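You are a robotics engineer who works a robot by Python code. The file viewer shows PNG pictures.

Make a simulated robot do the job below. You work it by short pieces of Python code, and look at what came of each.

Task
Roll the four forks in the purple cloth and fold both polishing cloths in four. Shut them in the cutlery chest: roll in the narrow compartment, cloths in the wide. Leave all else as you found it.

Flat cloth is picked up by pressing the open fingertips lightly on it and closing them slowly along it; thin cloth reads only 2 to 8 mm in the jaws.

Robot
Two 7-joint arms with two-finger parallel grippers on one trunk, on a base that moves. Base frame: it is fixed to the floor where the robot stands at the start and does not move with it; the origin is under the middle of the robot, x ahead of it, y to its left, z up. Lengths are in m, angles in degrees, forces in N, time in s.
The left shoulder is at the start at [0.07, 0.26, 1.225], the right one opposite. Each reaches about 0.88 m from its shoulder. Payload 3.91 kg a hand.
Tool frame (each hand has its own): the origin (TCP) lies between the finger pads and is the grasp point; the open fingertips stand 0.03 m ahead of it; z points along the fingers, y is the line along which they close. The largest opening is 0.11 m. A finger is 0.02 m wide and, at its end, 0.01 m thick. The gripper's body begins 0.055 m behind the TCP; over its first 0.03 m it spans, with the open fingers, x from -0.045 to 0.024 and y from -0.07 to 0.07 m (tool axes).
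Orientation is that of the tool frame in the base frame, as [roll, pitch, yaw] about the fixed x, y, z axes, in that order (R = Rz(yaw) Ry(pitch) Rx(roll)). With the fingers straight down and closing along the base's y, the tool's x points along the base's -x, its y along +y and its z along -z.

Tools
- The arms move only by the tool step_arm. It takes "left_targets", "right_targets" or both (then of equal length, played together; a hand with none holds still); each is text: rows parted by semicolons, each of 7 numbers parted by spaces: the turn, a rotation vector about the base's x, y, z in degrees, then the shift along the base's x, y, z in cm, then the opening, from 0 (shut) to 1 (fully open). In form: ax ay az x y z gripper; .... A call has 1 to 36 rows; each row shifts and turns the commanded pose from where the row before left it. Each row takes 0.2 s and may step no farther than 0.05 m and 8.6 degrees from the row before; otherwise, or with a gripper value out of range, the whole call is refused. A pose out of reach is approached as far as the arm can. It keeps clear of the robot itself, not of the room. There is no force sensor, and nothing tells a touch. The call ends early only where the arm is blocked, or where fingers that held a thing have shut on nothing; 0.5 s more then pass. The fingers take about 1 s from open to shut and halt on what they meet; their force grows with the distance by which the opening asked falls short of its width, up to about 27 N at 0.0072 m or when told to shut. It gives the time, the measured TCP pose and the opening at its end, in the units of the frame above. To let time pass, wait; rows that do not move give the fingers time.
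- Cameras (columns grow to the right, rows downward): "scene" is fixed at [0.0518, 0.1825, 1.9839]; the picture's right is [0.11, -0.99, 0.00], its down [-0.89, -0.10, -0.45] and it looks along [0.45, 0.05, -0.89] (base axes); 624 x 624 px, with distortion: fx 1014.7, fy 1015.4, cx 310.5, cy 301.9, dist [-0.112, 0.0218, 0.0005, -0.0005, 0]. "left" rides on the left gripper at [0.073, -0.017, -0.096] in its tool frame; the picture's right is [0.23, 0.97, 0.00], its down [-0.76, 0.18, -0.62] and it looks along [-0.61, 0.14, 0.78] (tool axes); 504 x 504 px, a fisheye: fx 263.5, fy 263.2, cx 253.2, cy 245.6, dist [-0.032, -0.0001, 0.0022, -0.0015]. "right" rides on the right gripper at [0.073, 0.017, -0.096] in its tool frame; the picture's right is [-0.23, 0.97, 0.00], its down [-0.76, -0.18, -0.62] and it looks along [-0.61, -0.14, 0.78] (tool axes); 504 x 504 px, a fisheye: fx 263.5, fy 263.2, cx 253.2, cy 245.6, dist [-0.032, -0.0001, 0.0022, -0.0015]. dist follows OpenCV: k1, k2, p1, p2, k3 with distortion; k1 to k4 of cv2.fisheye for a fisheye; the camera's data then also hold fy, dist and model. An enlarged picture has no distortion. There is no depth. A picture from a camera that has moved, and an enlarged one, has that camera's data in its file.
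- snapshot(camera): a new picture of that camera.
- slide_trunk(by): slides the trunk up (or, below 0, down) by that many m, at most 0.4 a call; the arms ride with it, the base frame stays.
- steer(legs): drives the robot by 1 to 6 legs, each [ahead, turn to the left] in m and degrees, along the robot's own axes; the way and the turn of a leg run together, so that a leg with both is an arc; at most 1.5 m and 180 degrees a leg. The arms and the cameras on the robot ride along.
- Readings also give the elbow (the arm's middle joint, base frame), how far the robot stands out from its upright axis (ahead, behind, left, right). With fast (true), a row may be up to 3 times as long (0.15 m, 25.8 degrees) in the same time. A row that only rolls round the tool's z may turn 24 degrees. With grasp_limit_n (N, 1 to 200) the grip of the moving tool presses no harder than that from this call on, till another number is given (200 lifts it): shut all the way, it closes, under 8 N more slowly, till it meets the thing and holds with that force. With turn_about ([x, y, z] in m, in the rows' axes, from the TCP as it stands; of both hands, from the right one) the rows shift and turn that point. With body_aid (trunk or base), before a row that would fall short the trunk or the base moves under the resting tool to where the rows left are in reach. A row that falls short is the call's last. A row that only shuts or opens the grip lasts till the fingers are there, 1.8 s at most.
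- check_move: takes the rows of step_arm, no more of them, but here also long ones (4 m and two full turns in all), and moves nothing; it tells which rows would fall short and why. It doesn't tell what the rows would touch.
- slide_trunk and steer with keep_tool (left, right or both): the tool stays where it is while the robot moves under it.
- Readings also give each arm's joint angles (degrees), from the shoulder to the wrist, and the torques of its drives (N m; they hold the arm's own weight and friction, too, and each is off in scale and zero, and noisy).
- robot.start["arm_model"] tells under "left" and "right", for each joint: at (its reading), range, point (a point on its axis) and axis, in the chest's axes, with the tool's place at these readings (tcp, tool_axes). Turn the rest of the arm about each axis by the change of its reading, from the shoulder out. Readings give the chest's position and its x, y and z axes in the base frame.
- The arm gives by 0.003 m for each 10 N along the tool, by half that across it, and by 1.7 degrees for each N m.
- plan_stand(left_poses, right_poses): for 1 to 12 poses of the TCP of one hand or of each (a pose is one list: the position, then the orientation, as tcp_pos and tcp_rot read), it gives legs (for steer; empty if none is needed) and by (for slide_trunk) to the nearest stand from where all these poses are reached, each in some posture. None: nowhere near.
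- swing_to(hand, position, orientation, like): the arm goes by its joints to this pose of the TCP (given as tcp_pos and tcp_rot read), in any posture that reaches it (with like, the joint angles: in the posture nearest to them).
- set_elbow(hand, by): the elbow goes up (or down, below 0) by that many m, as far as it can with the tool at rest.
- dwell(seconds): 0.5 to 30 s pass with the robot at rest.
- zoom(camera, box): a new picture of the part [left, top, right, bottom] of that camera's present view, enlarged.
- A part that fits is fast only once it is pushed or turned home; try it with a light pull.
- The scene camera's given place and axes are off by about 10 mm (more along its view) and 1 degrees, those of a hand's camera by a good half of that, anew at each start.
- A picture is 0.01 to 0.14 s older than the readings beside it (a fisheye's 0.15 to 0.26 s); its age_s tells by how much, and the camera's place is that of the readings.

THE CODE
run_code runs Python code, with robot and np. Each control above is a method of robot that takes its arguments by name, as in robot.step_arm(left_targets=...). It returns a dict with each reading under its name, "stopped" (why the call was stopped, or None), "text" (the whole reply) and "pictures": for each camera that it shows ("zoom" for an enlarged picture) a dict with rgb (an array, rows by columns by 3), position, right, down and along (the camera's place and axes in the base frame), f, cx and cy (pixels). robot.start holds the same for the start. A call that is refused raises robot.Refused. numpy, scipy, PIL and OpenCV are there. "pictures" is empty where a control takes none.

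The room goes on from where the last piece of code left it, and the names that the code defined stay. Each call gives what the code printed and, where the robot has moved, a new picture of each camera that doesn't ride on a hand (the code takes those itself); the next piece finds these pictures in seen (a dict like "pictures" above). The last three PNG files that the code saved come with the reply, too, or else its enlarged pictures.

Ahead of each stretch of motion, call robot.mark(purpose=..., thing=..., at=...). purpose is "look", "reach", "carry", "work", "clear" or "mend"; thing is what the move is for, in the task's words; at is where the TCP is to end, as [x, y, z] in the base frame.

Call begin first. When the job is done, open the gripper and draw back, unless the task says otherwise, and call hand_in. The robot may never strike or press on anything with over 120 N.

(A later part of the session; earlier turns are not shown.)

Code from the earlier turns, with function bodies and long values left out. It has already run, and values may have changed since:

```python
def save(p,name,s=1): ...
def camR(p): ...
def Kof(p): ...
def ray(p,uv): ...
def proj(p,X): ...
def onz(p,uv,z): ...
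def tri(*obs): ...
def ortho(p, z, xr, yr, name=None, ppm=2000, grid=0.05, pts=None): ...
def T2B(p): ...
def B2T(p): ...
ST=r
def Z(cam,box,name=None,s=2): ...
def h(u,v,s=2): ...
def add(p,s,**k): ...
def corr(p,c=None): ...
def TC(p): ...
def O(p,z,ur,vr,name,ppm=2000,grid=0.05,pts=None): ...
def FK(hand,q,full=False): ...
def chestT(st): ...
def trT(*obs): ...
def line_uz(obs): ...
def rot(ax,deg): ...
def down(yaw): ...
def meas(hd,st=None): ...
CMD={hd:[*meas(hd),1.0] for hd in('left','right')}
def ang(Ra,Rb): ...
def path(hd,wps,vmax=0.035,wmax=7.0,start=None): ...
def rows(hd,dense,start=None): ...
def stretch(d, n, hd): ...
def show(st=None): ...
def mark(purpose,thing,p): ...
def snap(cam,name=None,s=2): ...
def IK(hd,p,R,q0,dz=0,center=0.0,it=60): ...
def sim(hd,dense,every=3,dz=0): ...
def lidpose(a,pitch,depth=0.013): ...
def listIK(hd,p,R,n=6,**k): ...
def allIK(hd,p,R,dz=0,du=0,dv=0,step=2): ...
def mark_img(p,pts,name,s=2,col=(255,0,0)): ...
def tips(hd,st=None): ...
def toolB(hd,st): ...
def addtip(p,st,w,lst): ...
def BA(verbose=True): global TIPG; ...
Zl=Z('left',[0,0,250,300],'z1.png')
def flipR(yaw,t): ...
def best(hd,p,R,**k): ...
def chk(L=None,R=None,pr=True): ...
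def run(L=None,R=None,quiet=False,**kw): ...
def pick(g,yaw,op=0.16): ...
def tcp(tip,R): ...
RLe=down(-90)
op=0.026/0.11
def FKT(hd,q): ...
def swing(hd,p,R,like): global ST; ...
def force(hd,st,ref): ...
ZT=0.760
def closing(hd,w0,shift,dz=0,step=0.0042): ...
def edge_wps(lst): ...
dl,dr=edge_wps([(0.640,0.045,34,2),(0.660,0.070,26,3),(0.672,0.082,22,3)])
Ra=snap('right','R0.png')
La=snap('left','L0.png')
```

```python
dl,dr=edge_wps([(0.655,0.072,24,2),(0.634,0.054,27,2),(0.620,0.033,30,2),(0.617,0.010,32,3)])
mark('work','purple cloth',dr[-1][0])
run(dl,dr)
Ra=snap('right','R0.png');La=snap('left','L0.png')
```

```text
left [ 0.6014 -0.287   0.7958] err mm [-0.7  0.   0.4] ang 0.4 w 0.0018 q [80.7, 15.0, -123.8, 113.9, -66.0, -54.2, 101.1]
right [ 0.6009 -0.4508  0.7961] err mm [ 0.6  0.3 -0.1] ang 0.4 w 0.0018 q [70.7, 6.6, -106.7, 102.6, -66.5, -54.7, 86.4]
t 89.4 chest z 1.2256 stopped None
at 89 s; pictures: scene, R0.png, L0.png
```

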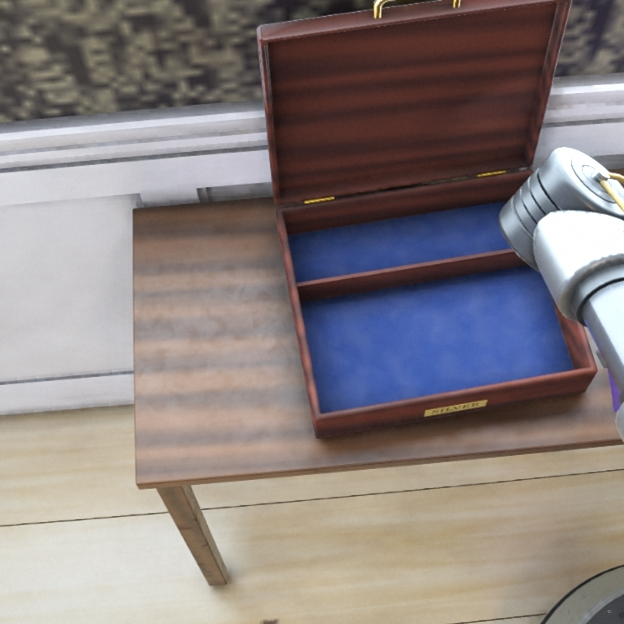

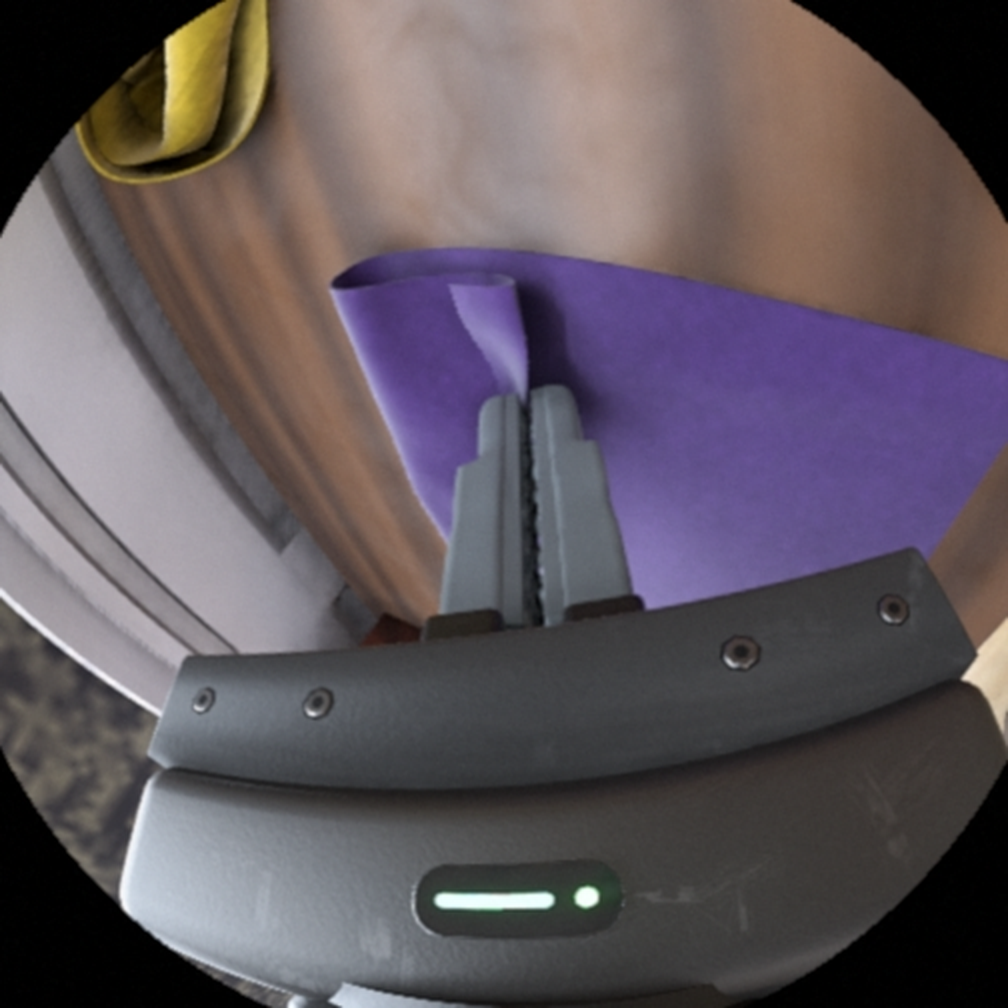

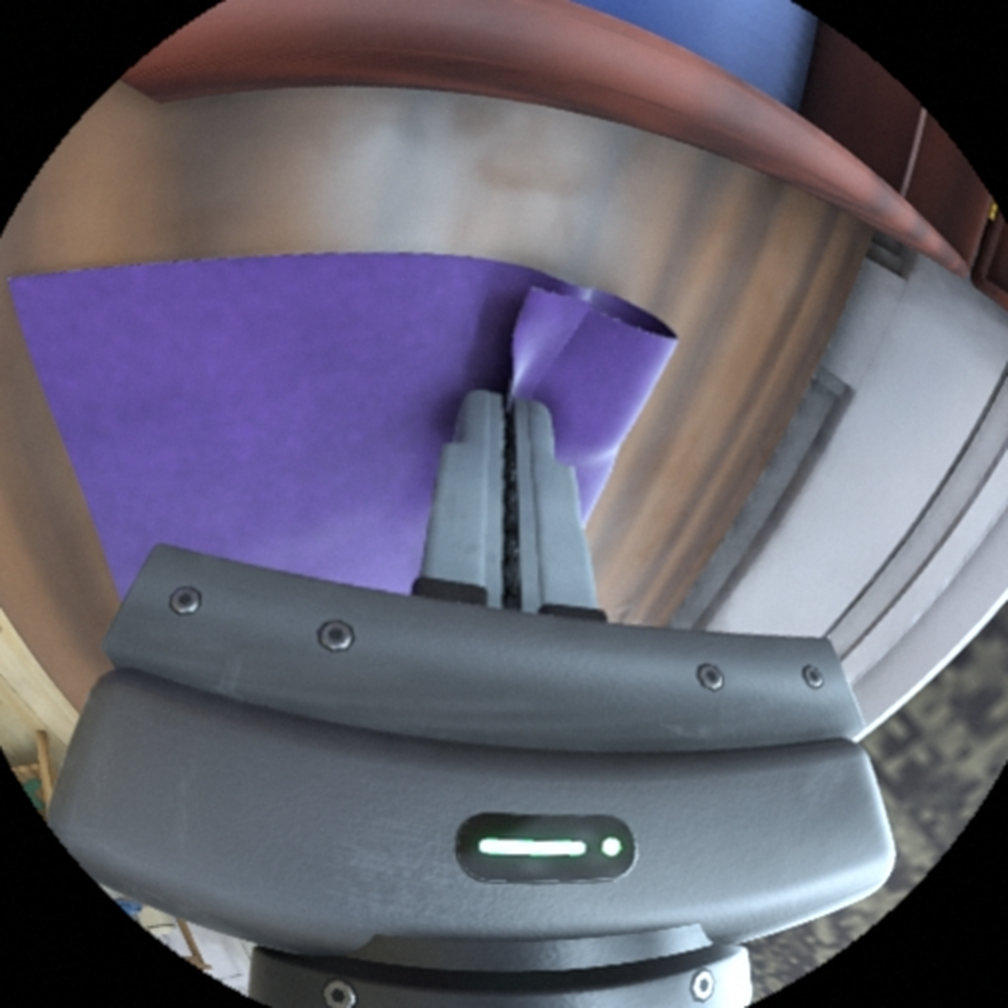

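```python
def rel(hd,w,back,n=3):
    p,R,_=CMD[hd]
    return [(p+[0,0,0.002],R,w/0.11),(p+[0,0,0.002],R,w/0.11),(p-R[:,2]*back*0.4+[0,0,0.002],R,w/0.11),(p-R[:,2]*back,R,w/0.11)]
dl=rel('left',0.014,0.022);dr=rel('right',0.014,0.022)
RRv=rot('u',12)@down(90)
dl+=path('left',[(tcp([0.615,-0.30,ZT+0.062],flipR(-90,8)),flipR(-90,8),0.6,5)],start=dl[-1])
dr+=path('right',[(tcp([0.615,-0.435,ZT+0.062],rot('v',-8)@RRv),rot('v',-8)@RRv,0.6,5)],start=dr[-1])
mark('clear','purple cloth',dr[-1][0])
run(dl,dr)
Ra=snap('right','R0.png');La=snap('left','L0.png')
O(Ra,ZT+0.008,(0.46,0.74),(-0.54,-0.2),'o1.png',ppm=3000,grid=0.02)
```

```text
left [ 0.6102 -0.3008  0.8518] err mm [-0.6 -0.8  0.1] ang 0.6 w 0.066 q [89.0, 18.2, -113.0, 107.6, -67.8, -16.4, 89.3]
right [ 0.6117 -0.4414  0.8516] err mm [ 0.8 -0.2  0.5] ang 0.3 w 0.0663 q [77.7, 9.5, -95.9, 95.9, -69.8, -19.2, 80.5]
t 91.8 chest z 1.2261 stopped None
at 92 s; pictures: scene, R0.png, L0.png, o1.png
```

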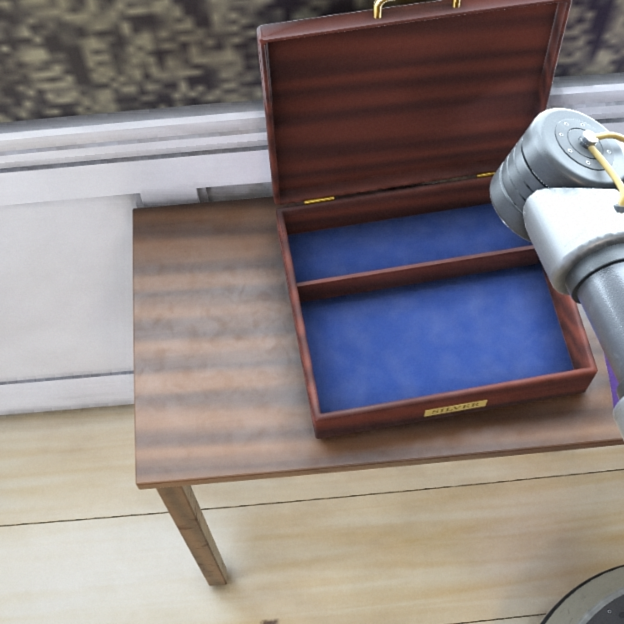

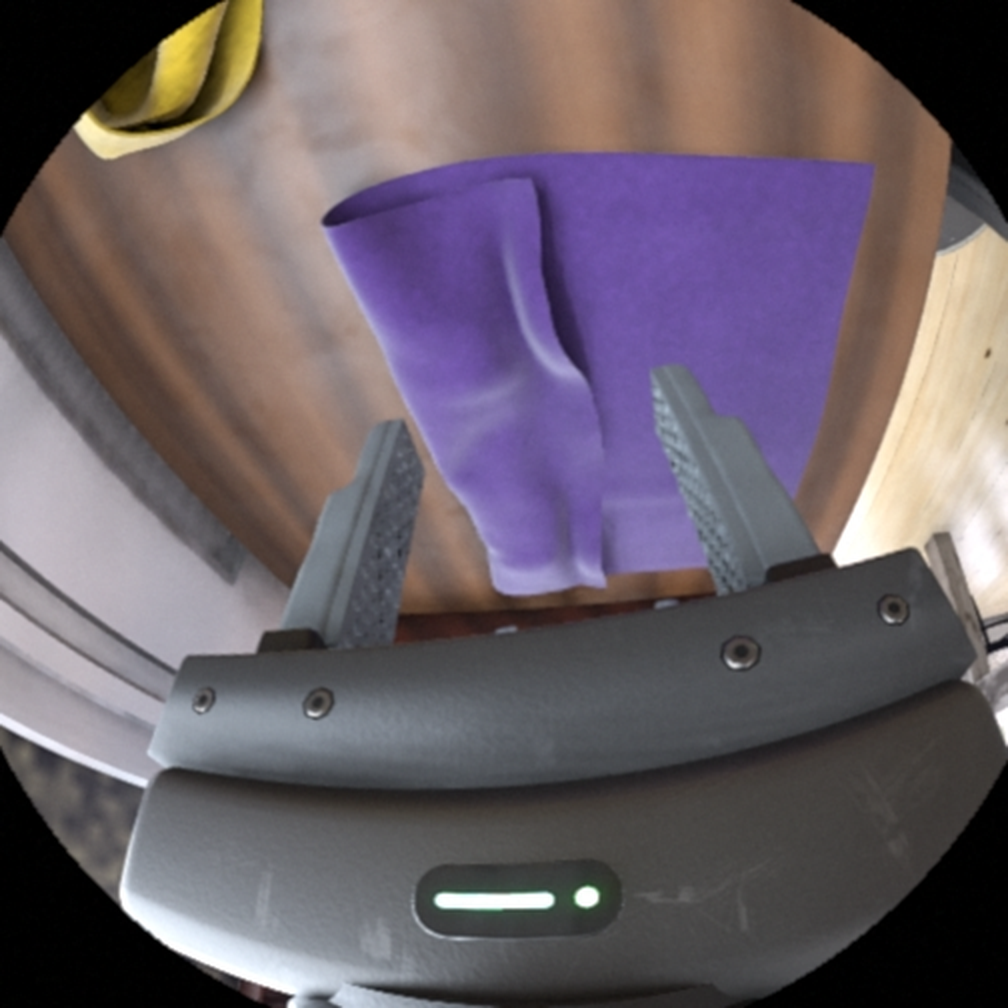

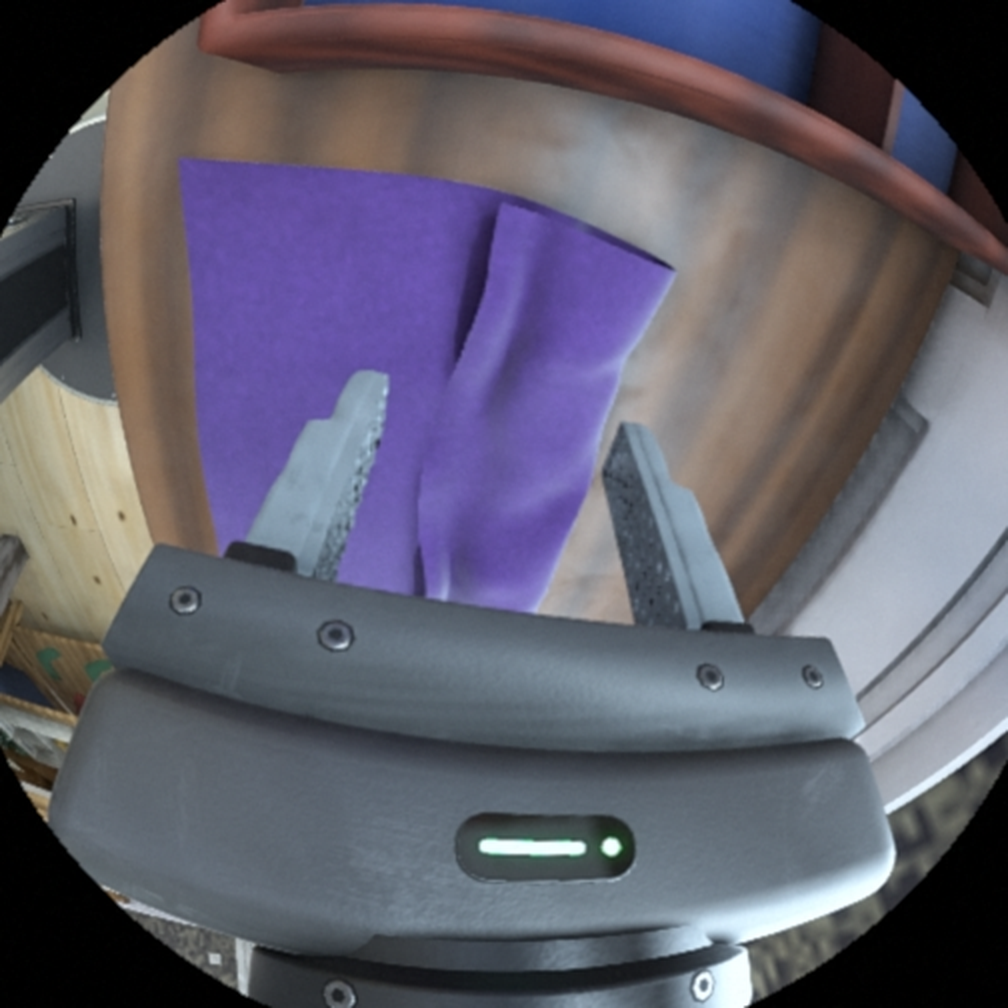

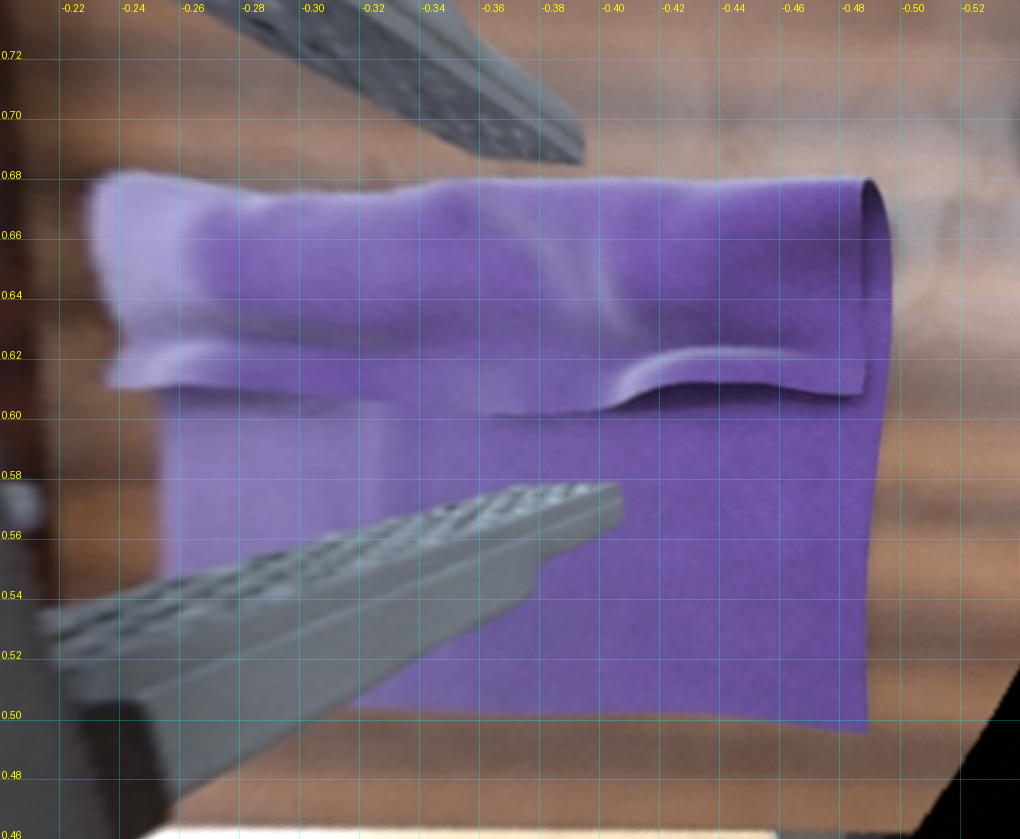

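```python
print('R',onz(TC(Ra),[h(874,165),h(848,290),h(815,430)],ZT+0.001).round(4))
print('L',onz(TC(La),[h(180,158),h(188,290),h(200,440)],ZT+0.001).round(4))
eRu=np.interp(-0.44,*onz(TC(Ra),[h(874,165),h(848,290),h(815,430)],ZT+0.001)[:,[1,0]].T)
eLu=np.interp(0.295,*(onz(TC(La),[h(180,158),h(188,290),h(200,440)],ZT+0.001)[:,[1,0]]*[-1,1]).T)
print(eRu,eLu)
RRe=rot('u',6)@down(90)
eR=np.array([eRu+0.0165,-0.44,ZT+0.001]);eL=np.array([eLu+0.0165,-0.295,ZT])
dl=path('left',[(tcp(eL+[0.008,0,0.02],RLe),RLe,op,5),(tcp(eL+[0,0,-0.001],RLe),RLe,op,4)])
dr=path('right',[(tcp(eR+[0.008,0,0.02],RRe),RRe,op,5),(tcp(eR+[0,0,-0.001],RRe),RRe,op,4)])
mark('reach','purple cloth',dr[-1][0])
run(dl,dr)
Ra=snap('right','R0.png');La=snap('left','L0.png')
```

```text
R [[ 0.4917 -0.4869  0.761 ]
 [ 0.4975 -0.4348  0.761 ]
 [ 0.4997 -0.359   0.761 ]]
L [[ 0.4933 -0.2365  0.761 ]
 [ 0.4985 -0.2888  0.761 ]
 [ 0.4986 -0.3584  0.761 ]]
0.49689558205067547 0.4985526568973775
left [ 0.5145 -0.2951  0.7915] err mm [-0.6 -0.1  2.5] ang 0.6 w 0.0262 q [80.8, 17.6, -116.9, 114.5, -66.2, -20.5, 96.1]
right [ 0.5146 -0.4428  0.792 ] err mm [1.2 0.4 2.2] ang 0.2 w 0.0262 q [75.9, 3.6, -108.1, 101.7, -68.0, -18.1, 94.5]
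t 93.8 chest z 1.2264 stopped None
at 94 s; pictures: scene, R0.png, L0.png
```

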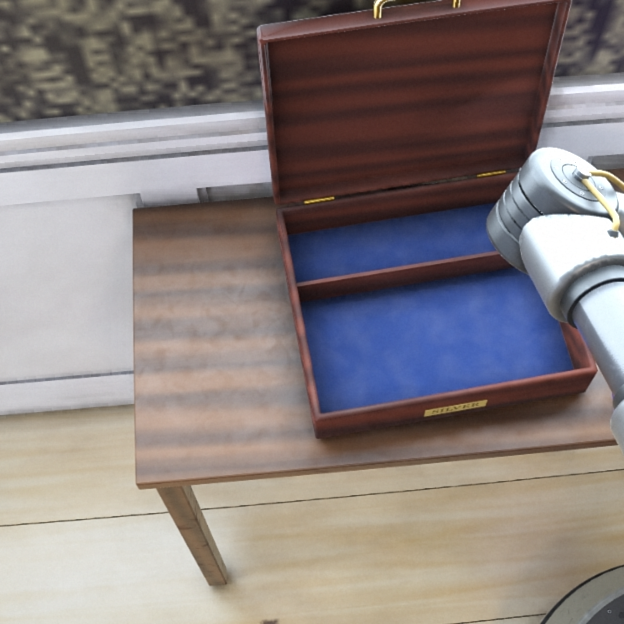

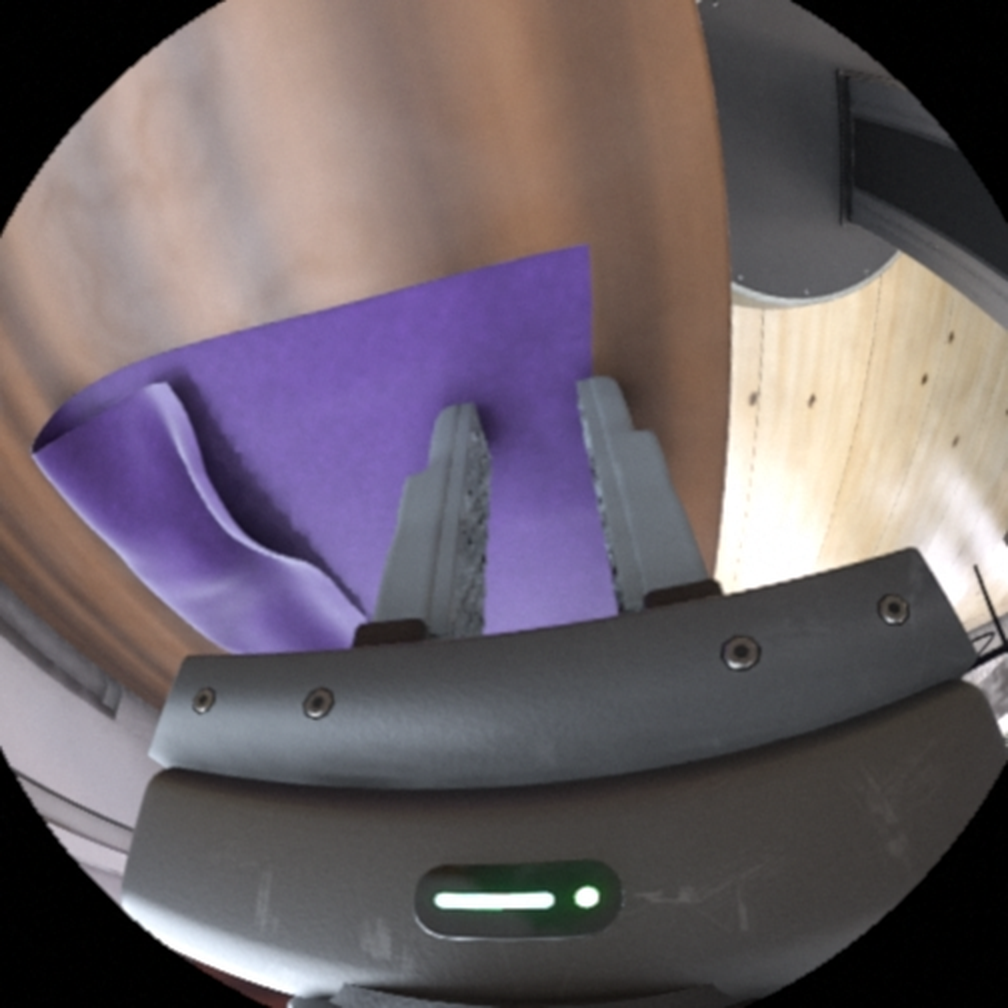

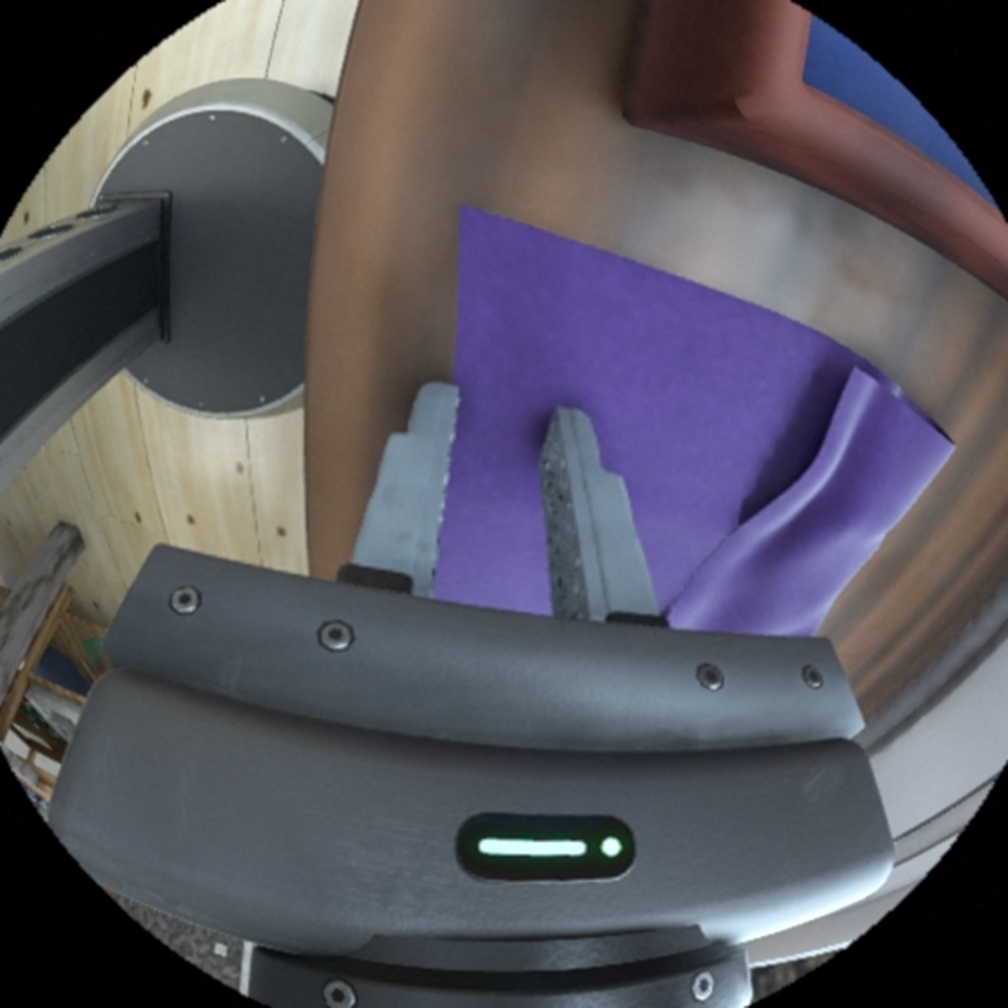

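```python
mark('work','purple cloth',CMD['right'][0])
run(closing('left',0.026,[0.011,0,0]),closing('right',0.026,[0.011,0,0]))
assert 0.001<ST['left_width']<0.005 and 0.001<ST['right_width']<0.005
def edge_wps(lst,vL=-0.295,vR=-0.44,lean=6):
    L=[];R=[]
    for u,z,t,n in lst:
        RL=flipR(-90,t);RR=rot('v',-t)@rot('u',lean)@down(90)
        L.append((tcp([u+0.001,vL,ZT+z],RL),RL,0,n));R.append((tcp([u-0.001,vR,ZT+z+0.001],RR),RR,0,n))
    return path('left',L),path('right',R)
dl,dr=edge_wps([(0.537,0.033,3,2),(0.566,0.074,3,2),(0.610,0.096,0,2),(0.648,0.097,-3,2),(0.684,0.080,-5,2)])
mark('work','purple cloth',dr[-1][0])
run(dl,dr)
Ra=snap('right','R0.png');La=snap('left','L0.png')
```

```text
left [ 0.5239 -0.2954  0.7915] err mm [-2.1 -0.4  2.5] ang 0.3 w 0.002 q [81.0, 17.8, -116.5, 112.6, -65.7, -19.0, 93.8]
right [ 0.5236 -0.4423  0.7921] err mm [-0.8  0.9  2.3] ang 0.4 w 0.0018 q [76.1, 3.7, -107.8, 99.7, -67.7, -16.8, 92.6]
t 95.9 chest z 1.2261 stopped None
left [ 0.6856 -0.2953  0.8702] err mm [-2.  -0.3  0.3] ang 0.5 w 0.002 q [91.1, 13.2, -113.4, 78.6, -69.3, 9.7, 67.1]
right [ 0.6852 -0.4427  0.8714] err mm [-0.4  0.4  0.7] ang 0.3 w 0.0018 q [88.4, -3.2, -110.3, 63.0, -67.7, 14.5, 67.0]
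t 98.6 chest z 1.2277 stopped None
at 99 s; pictures: scene, R0.png, L0.png
```

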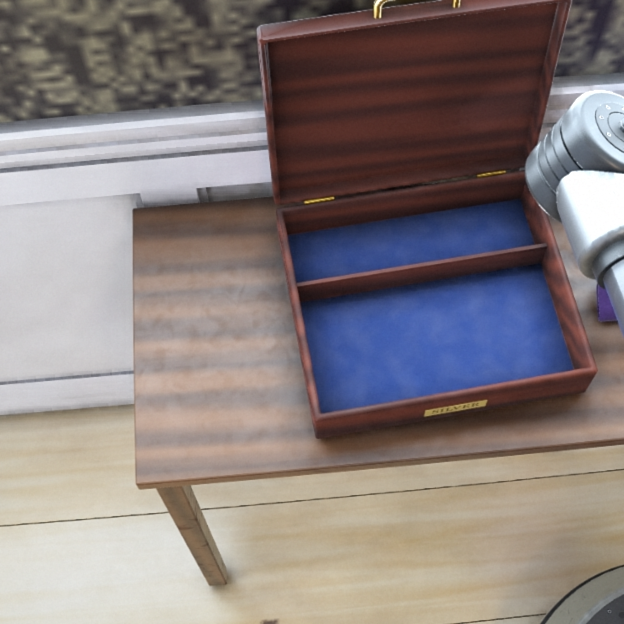

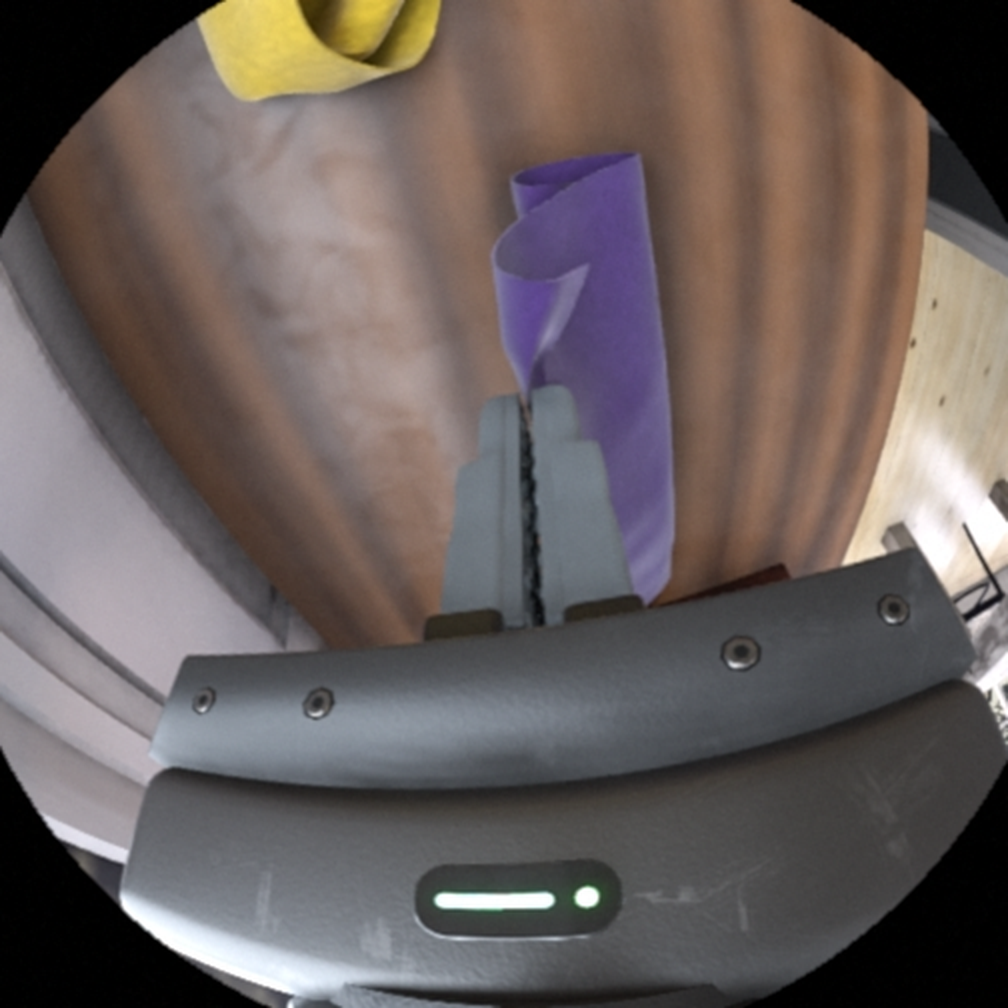

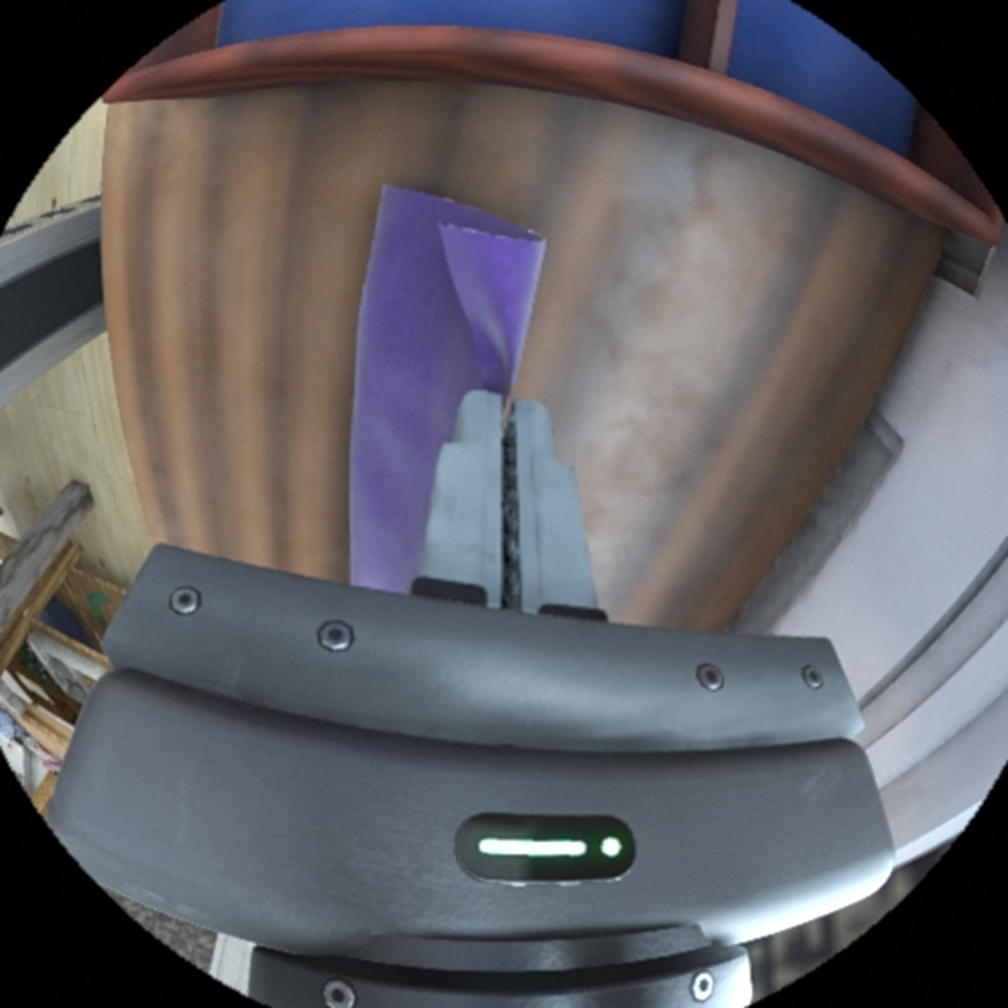

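```python
print('R',onz(TC(Ra),[h(640,153),h(660,310),h(674,540),h(510,180)],ZT+0.01).round(3))
print('L',onz(TC(La),[h(384,185),h(358,320),h(350,560)],ZT+0.01).round(3))
dl,dr=edge_wps([(0.704,0.055,-5,2),(0.710,0.032,-4,2),(0.707,0.010,-4,3)])
mark('work','purple cloth',dr[-1][0])
run(dl,dr)
Ra=snap('right','R0.png');La=snap('left','L0.png')
```

```text
R [[ 0.621 -0.495  0.77 ]
 [ 0.621 -0.429  0.77 ]
 [ 0.618 -0.281  0.77 ]
 [ 0.669 -0.494  0.77 ]]
L [[ 0.621 -0.242  0.77 ]
 [ 0.618 -0.301  0.77 ]
 [ 0.62  -0.445  0.77 ]]
left [ 0.7094 -0.2954  0.7998] err mm [-0.7 -0.4 -0.1] ang 0.4 w 0.002 q [83.7, 8.7, -117.1, 64.0, -63.9, 9.4, 59.1]
right [ 0.7086 -0.4434  0.8002] err mm [ 0.5 -0.2 -0.6] ang 0.4 w 0.0018 q [80.8, -9.4, -117.4, 44.5, -62.3, 18.2, 58.0]
t 100.6 chest z 1.2277 stopped None
at 101 s; pictures: scene, R0.png, L0.png
```

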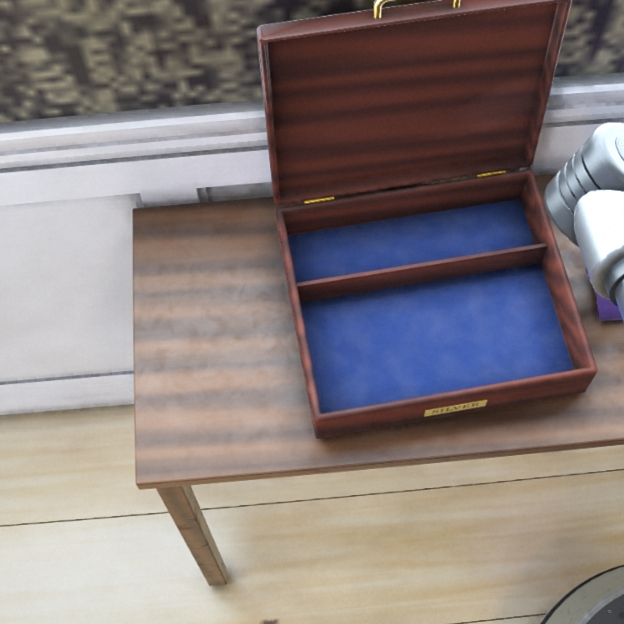

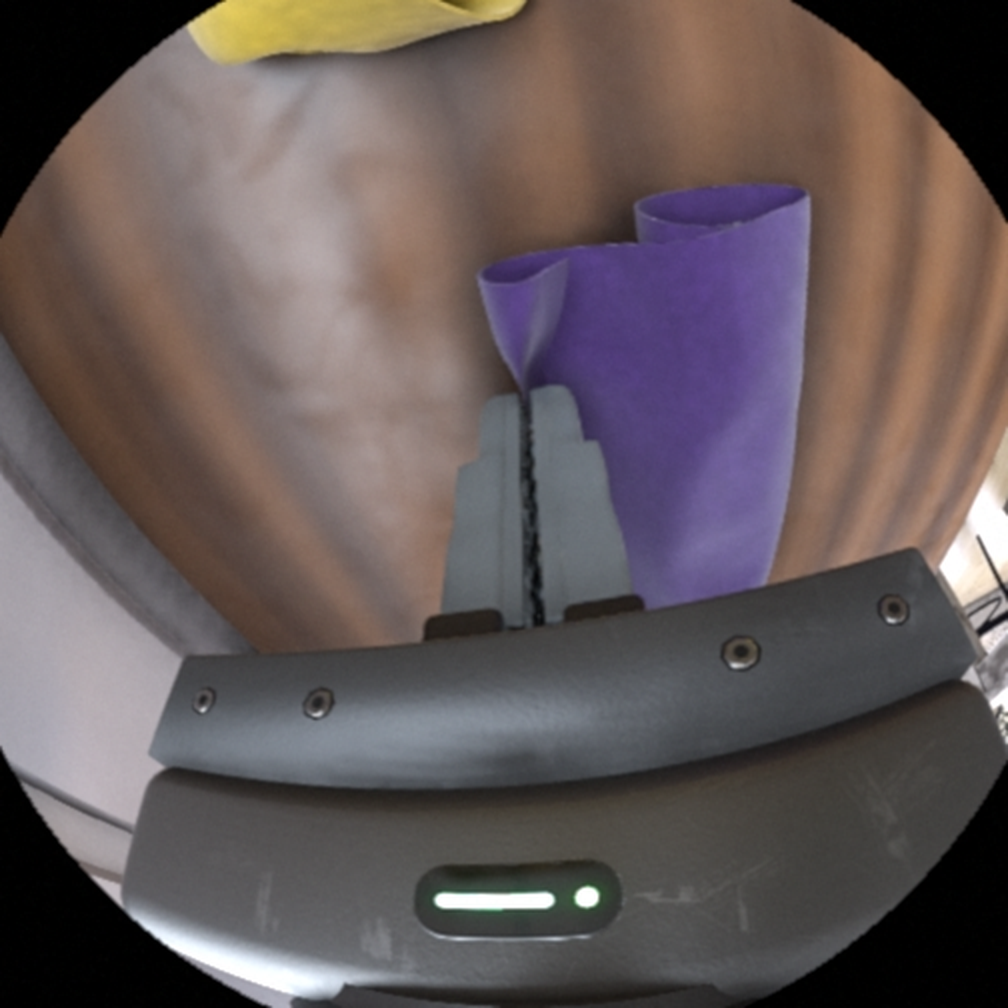

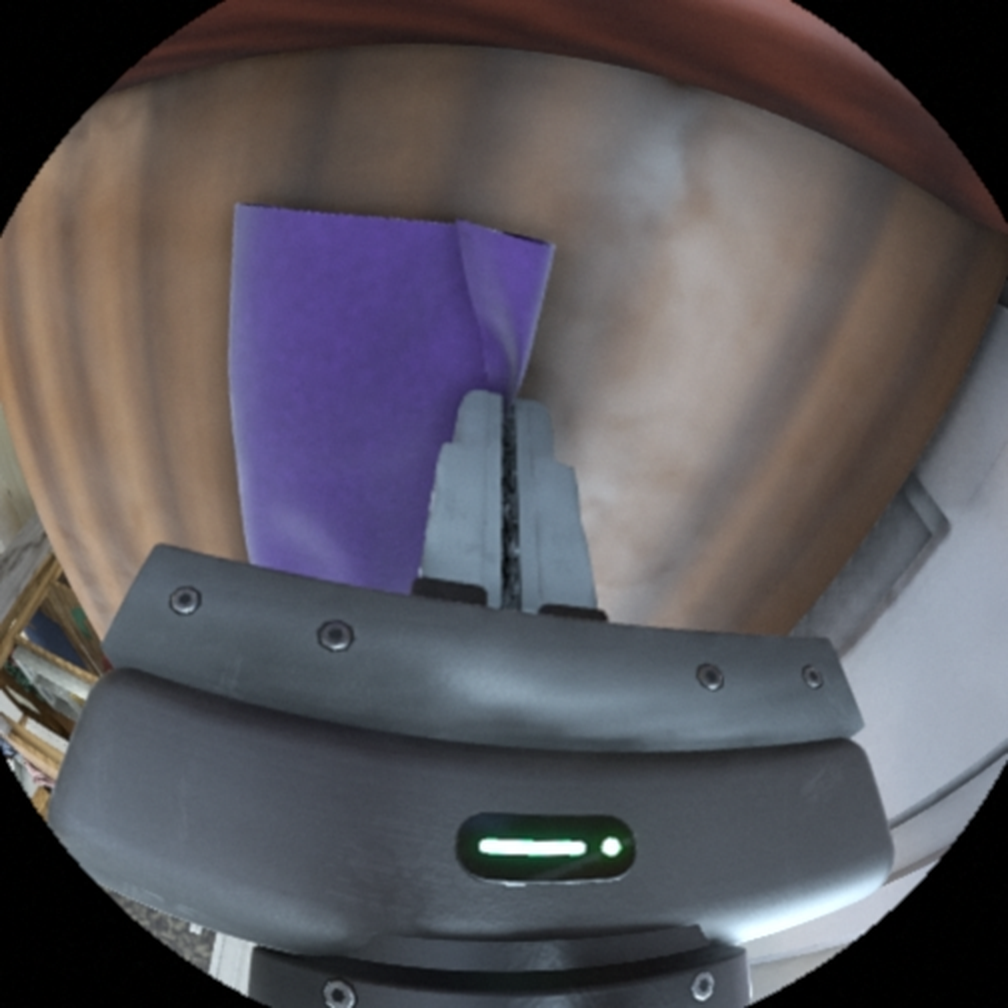

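```python
def rel2(hd,w,dirv):
    p,R,_=CMD[hd];d=np.array(dirv,float)
    return [(p,R,w/0.11),(p+d*0.2,R,w/0.11),(p+d*0.6+[0,0,0.004],R,w/0.11),(p+d+[0,0,0.016],R,w/0.11)]
dl=rel2('left',0.014,[0.012,0,0]);dr=rel2('right',0.014,[0.012,0,0])
dl+=path('left',[(tcp([0.71,-0.305,ZT+0.06],RLe),RLe,0.4,2),(tcp([0.655,-0.36,ZT+0.07],RLe),RLe,0.75,5)],start=dl[-1])
dr+=path('right',[(tcp([0.705,-0.47,ZT+0.07],RRe),RRe,0.4,2),(tcp([0.65,-0.60,ZT+0.10],down(90)),down(90),0.9,5)],start=dr[-1])
mark('clear','purple cloth',dl[-1][0])
run(dl,dr)
Ra=snap('right','R0.png');La=snap('left','L0.png')
O(La,ZT+0.008,(0.56,0.78),(-0.54,-0.2),'o1.png',ppm=3000,grid=0.02)
```

```text
left [ 0.6544 -0.36    0.8599] err mm [-0.6  0.  -0.1] ang 0.3 w 0.083 q [89.5, 7.5, -111.5, 85.3, -68.7, 1.0, 79.2]
right [ 0.6503 -0.5999  0.8909] err mm [0.3 0.1 0.9] ang 0.0 w 0.099 q [93.6, 19.8, -111.5, 94.5, -69.5, 1.8, 73.0]
t 103.6 chest z 1.2268 stopped None
at 104 s; pictures: scene, R0.png, L0.png, o1.png
```

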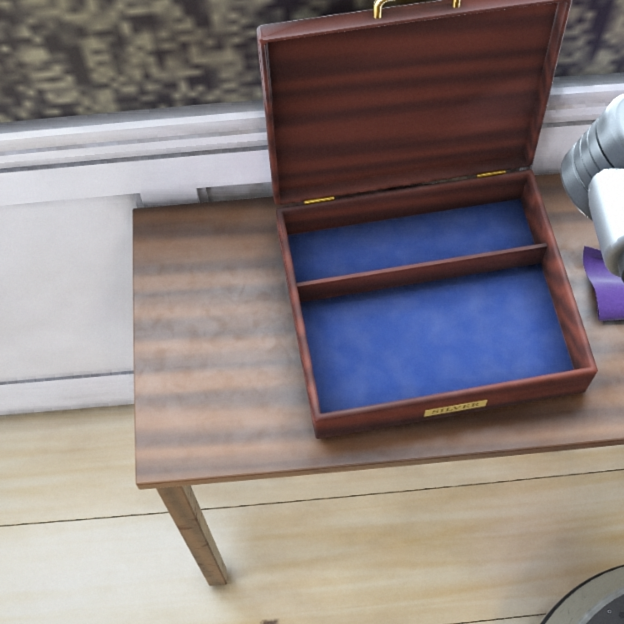

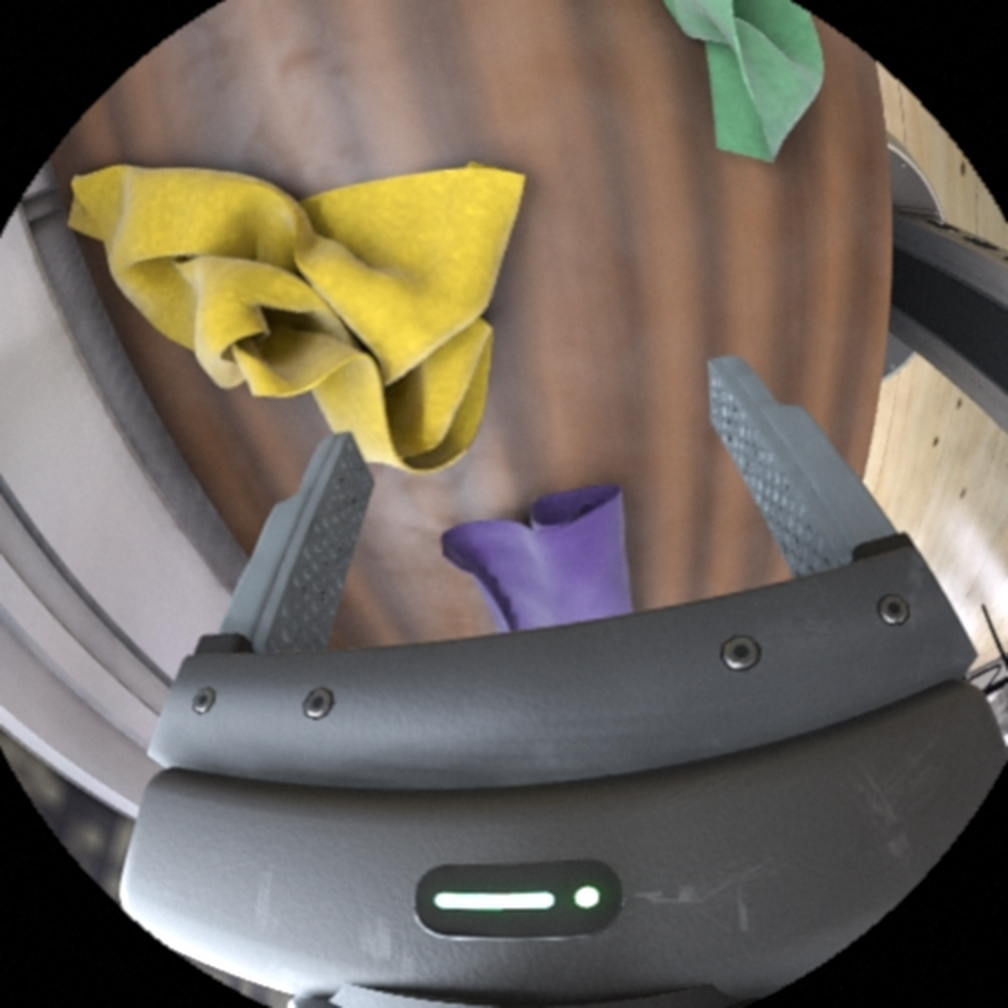

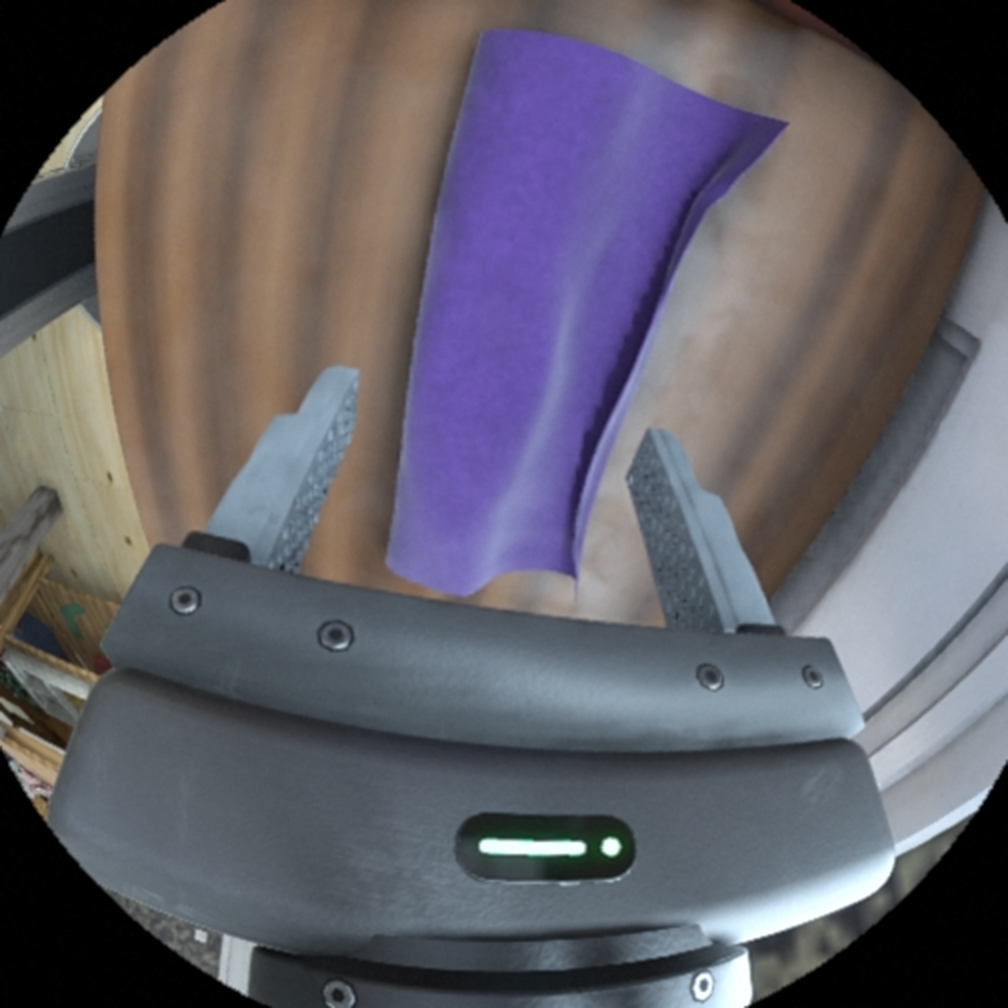

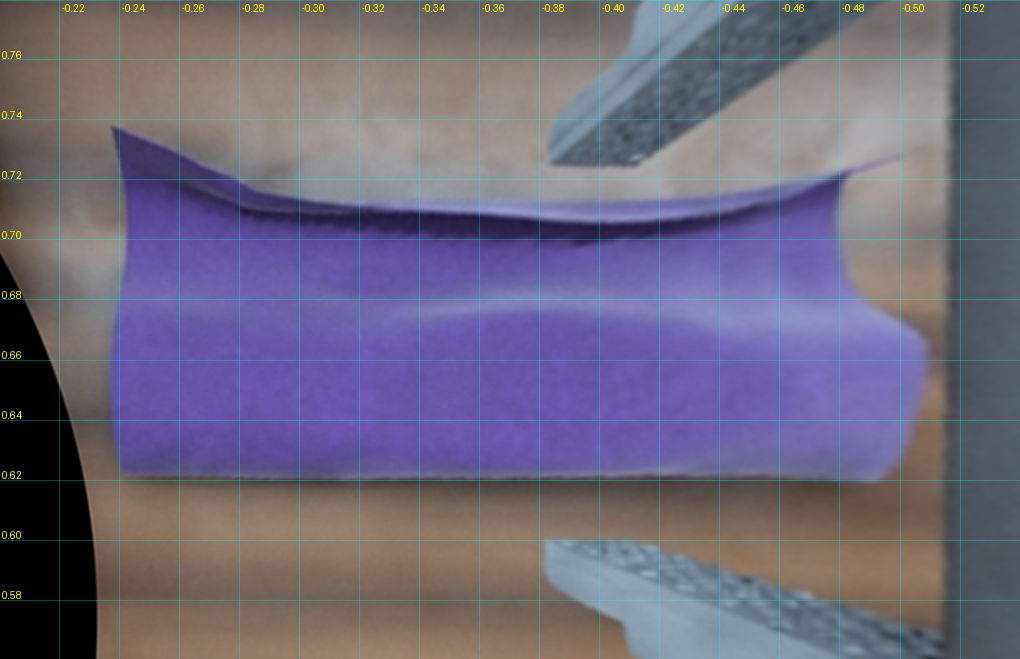

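```python
Zr=Z('right',[210,225,330,325],'z1.png')
Sc=snap('scene')
O(Sc,0.828,(0.46,0.88),(-0.24,0.22),'o1.png',ppm=2000,grid=0.02)
O(Zl,0.828,(0.46,0.88),(-0.24,0.22),'o2.png',ppm=2000,grid=0.02)
print('divider top L',trT((Sc,(298,285)),(Zl,h(379,155))),'R',trT((Sc,(545,245)),(Zl,h(557,778))))
print('floor corner BL',trT((Sc,(289,235)),(Zl,h(625,293))),'BR',trT((Sc,(521,199)),(Zl,h(666,761))))
```

```text
divider top L (array([0.6897, 0.1585, 0.8134]), array([0.0014, 0.0014])) R (array([ 0.7191, -0.1776,  0.8099]), array([0.0012, 0.0012]))
floor corner BL (array([0.7929, 0.1659, 0.7705]), array([0.0038, 0.0038])) BR (array([ 0.8206, -0.1714,  0.7666]), array([0.0008, 0.0008]))
at 104 s; pictures: z1.png, o1.png, o2.png
```

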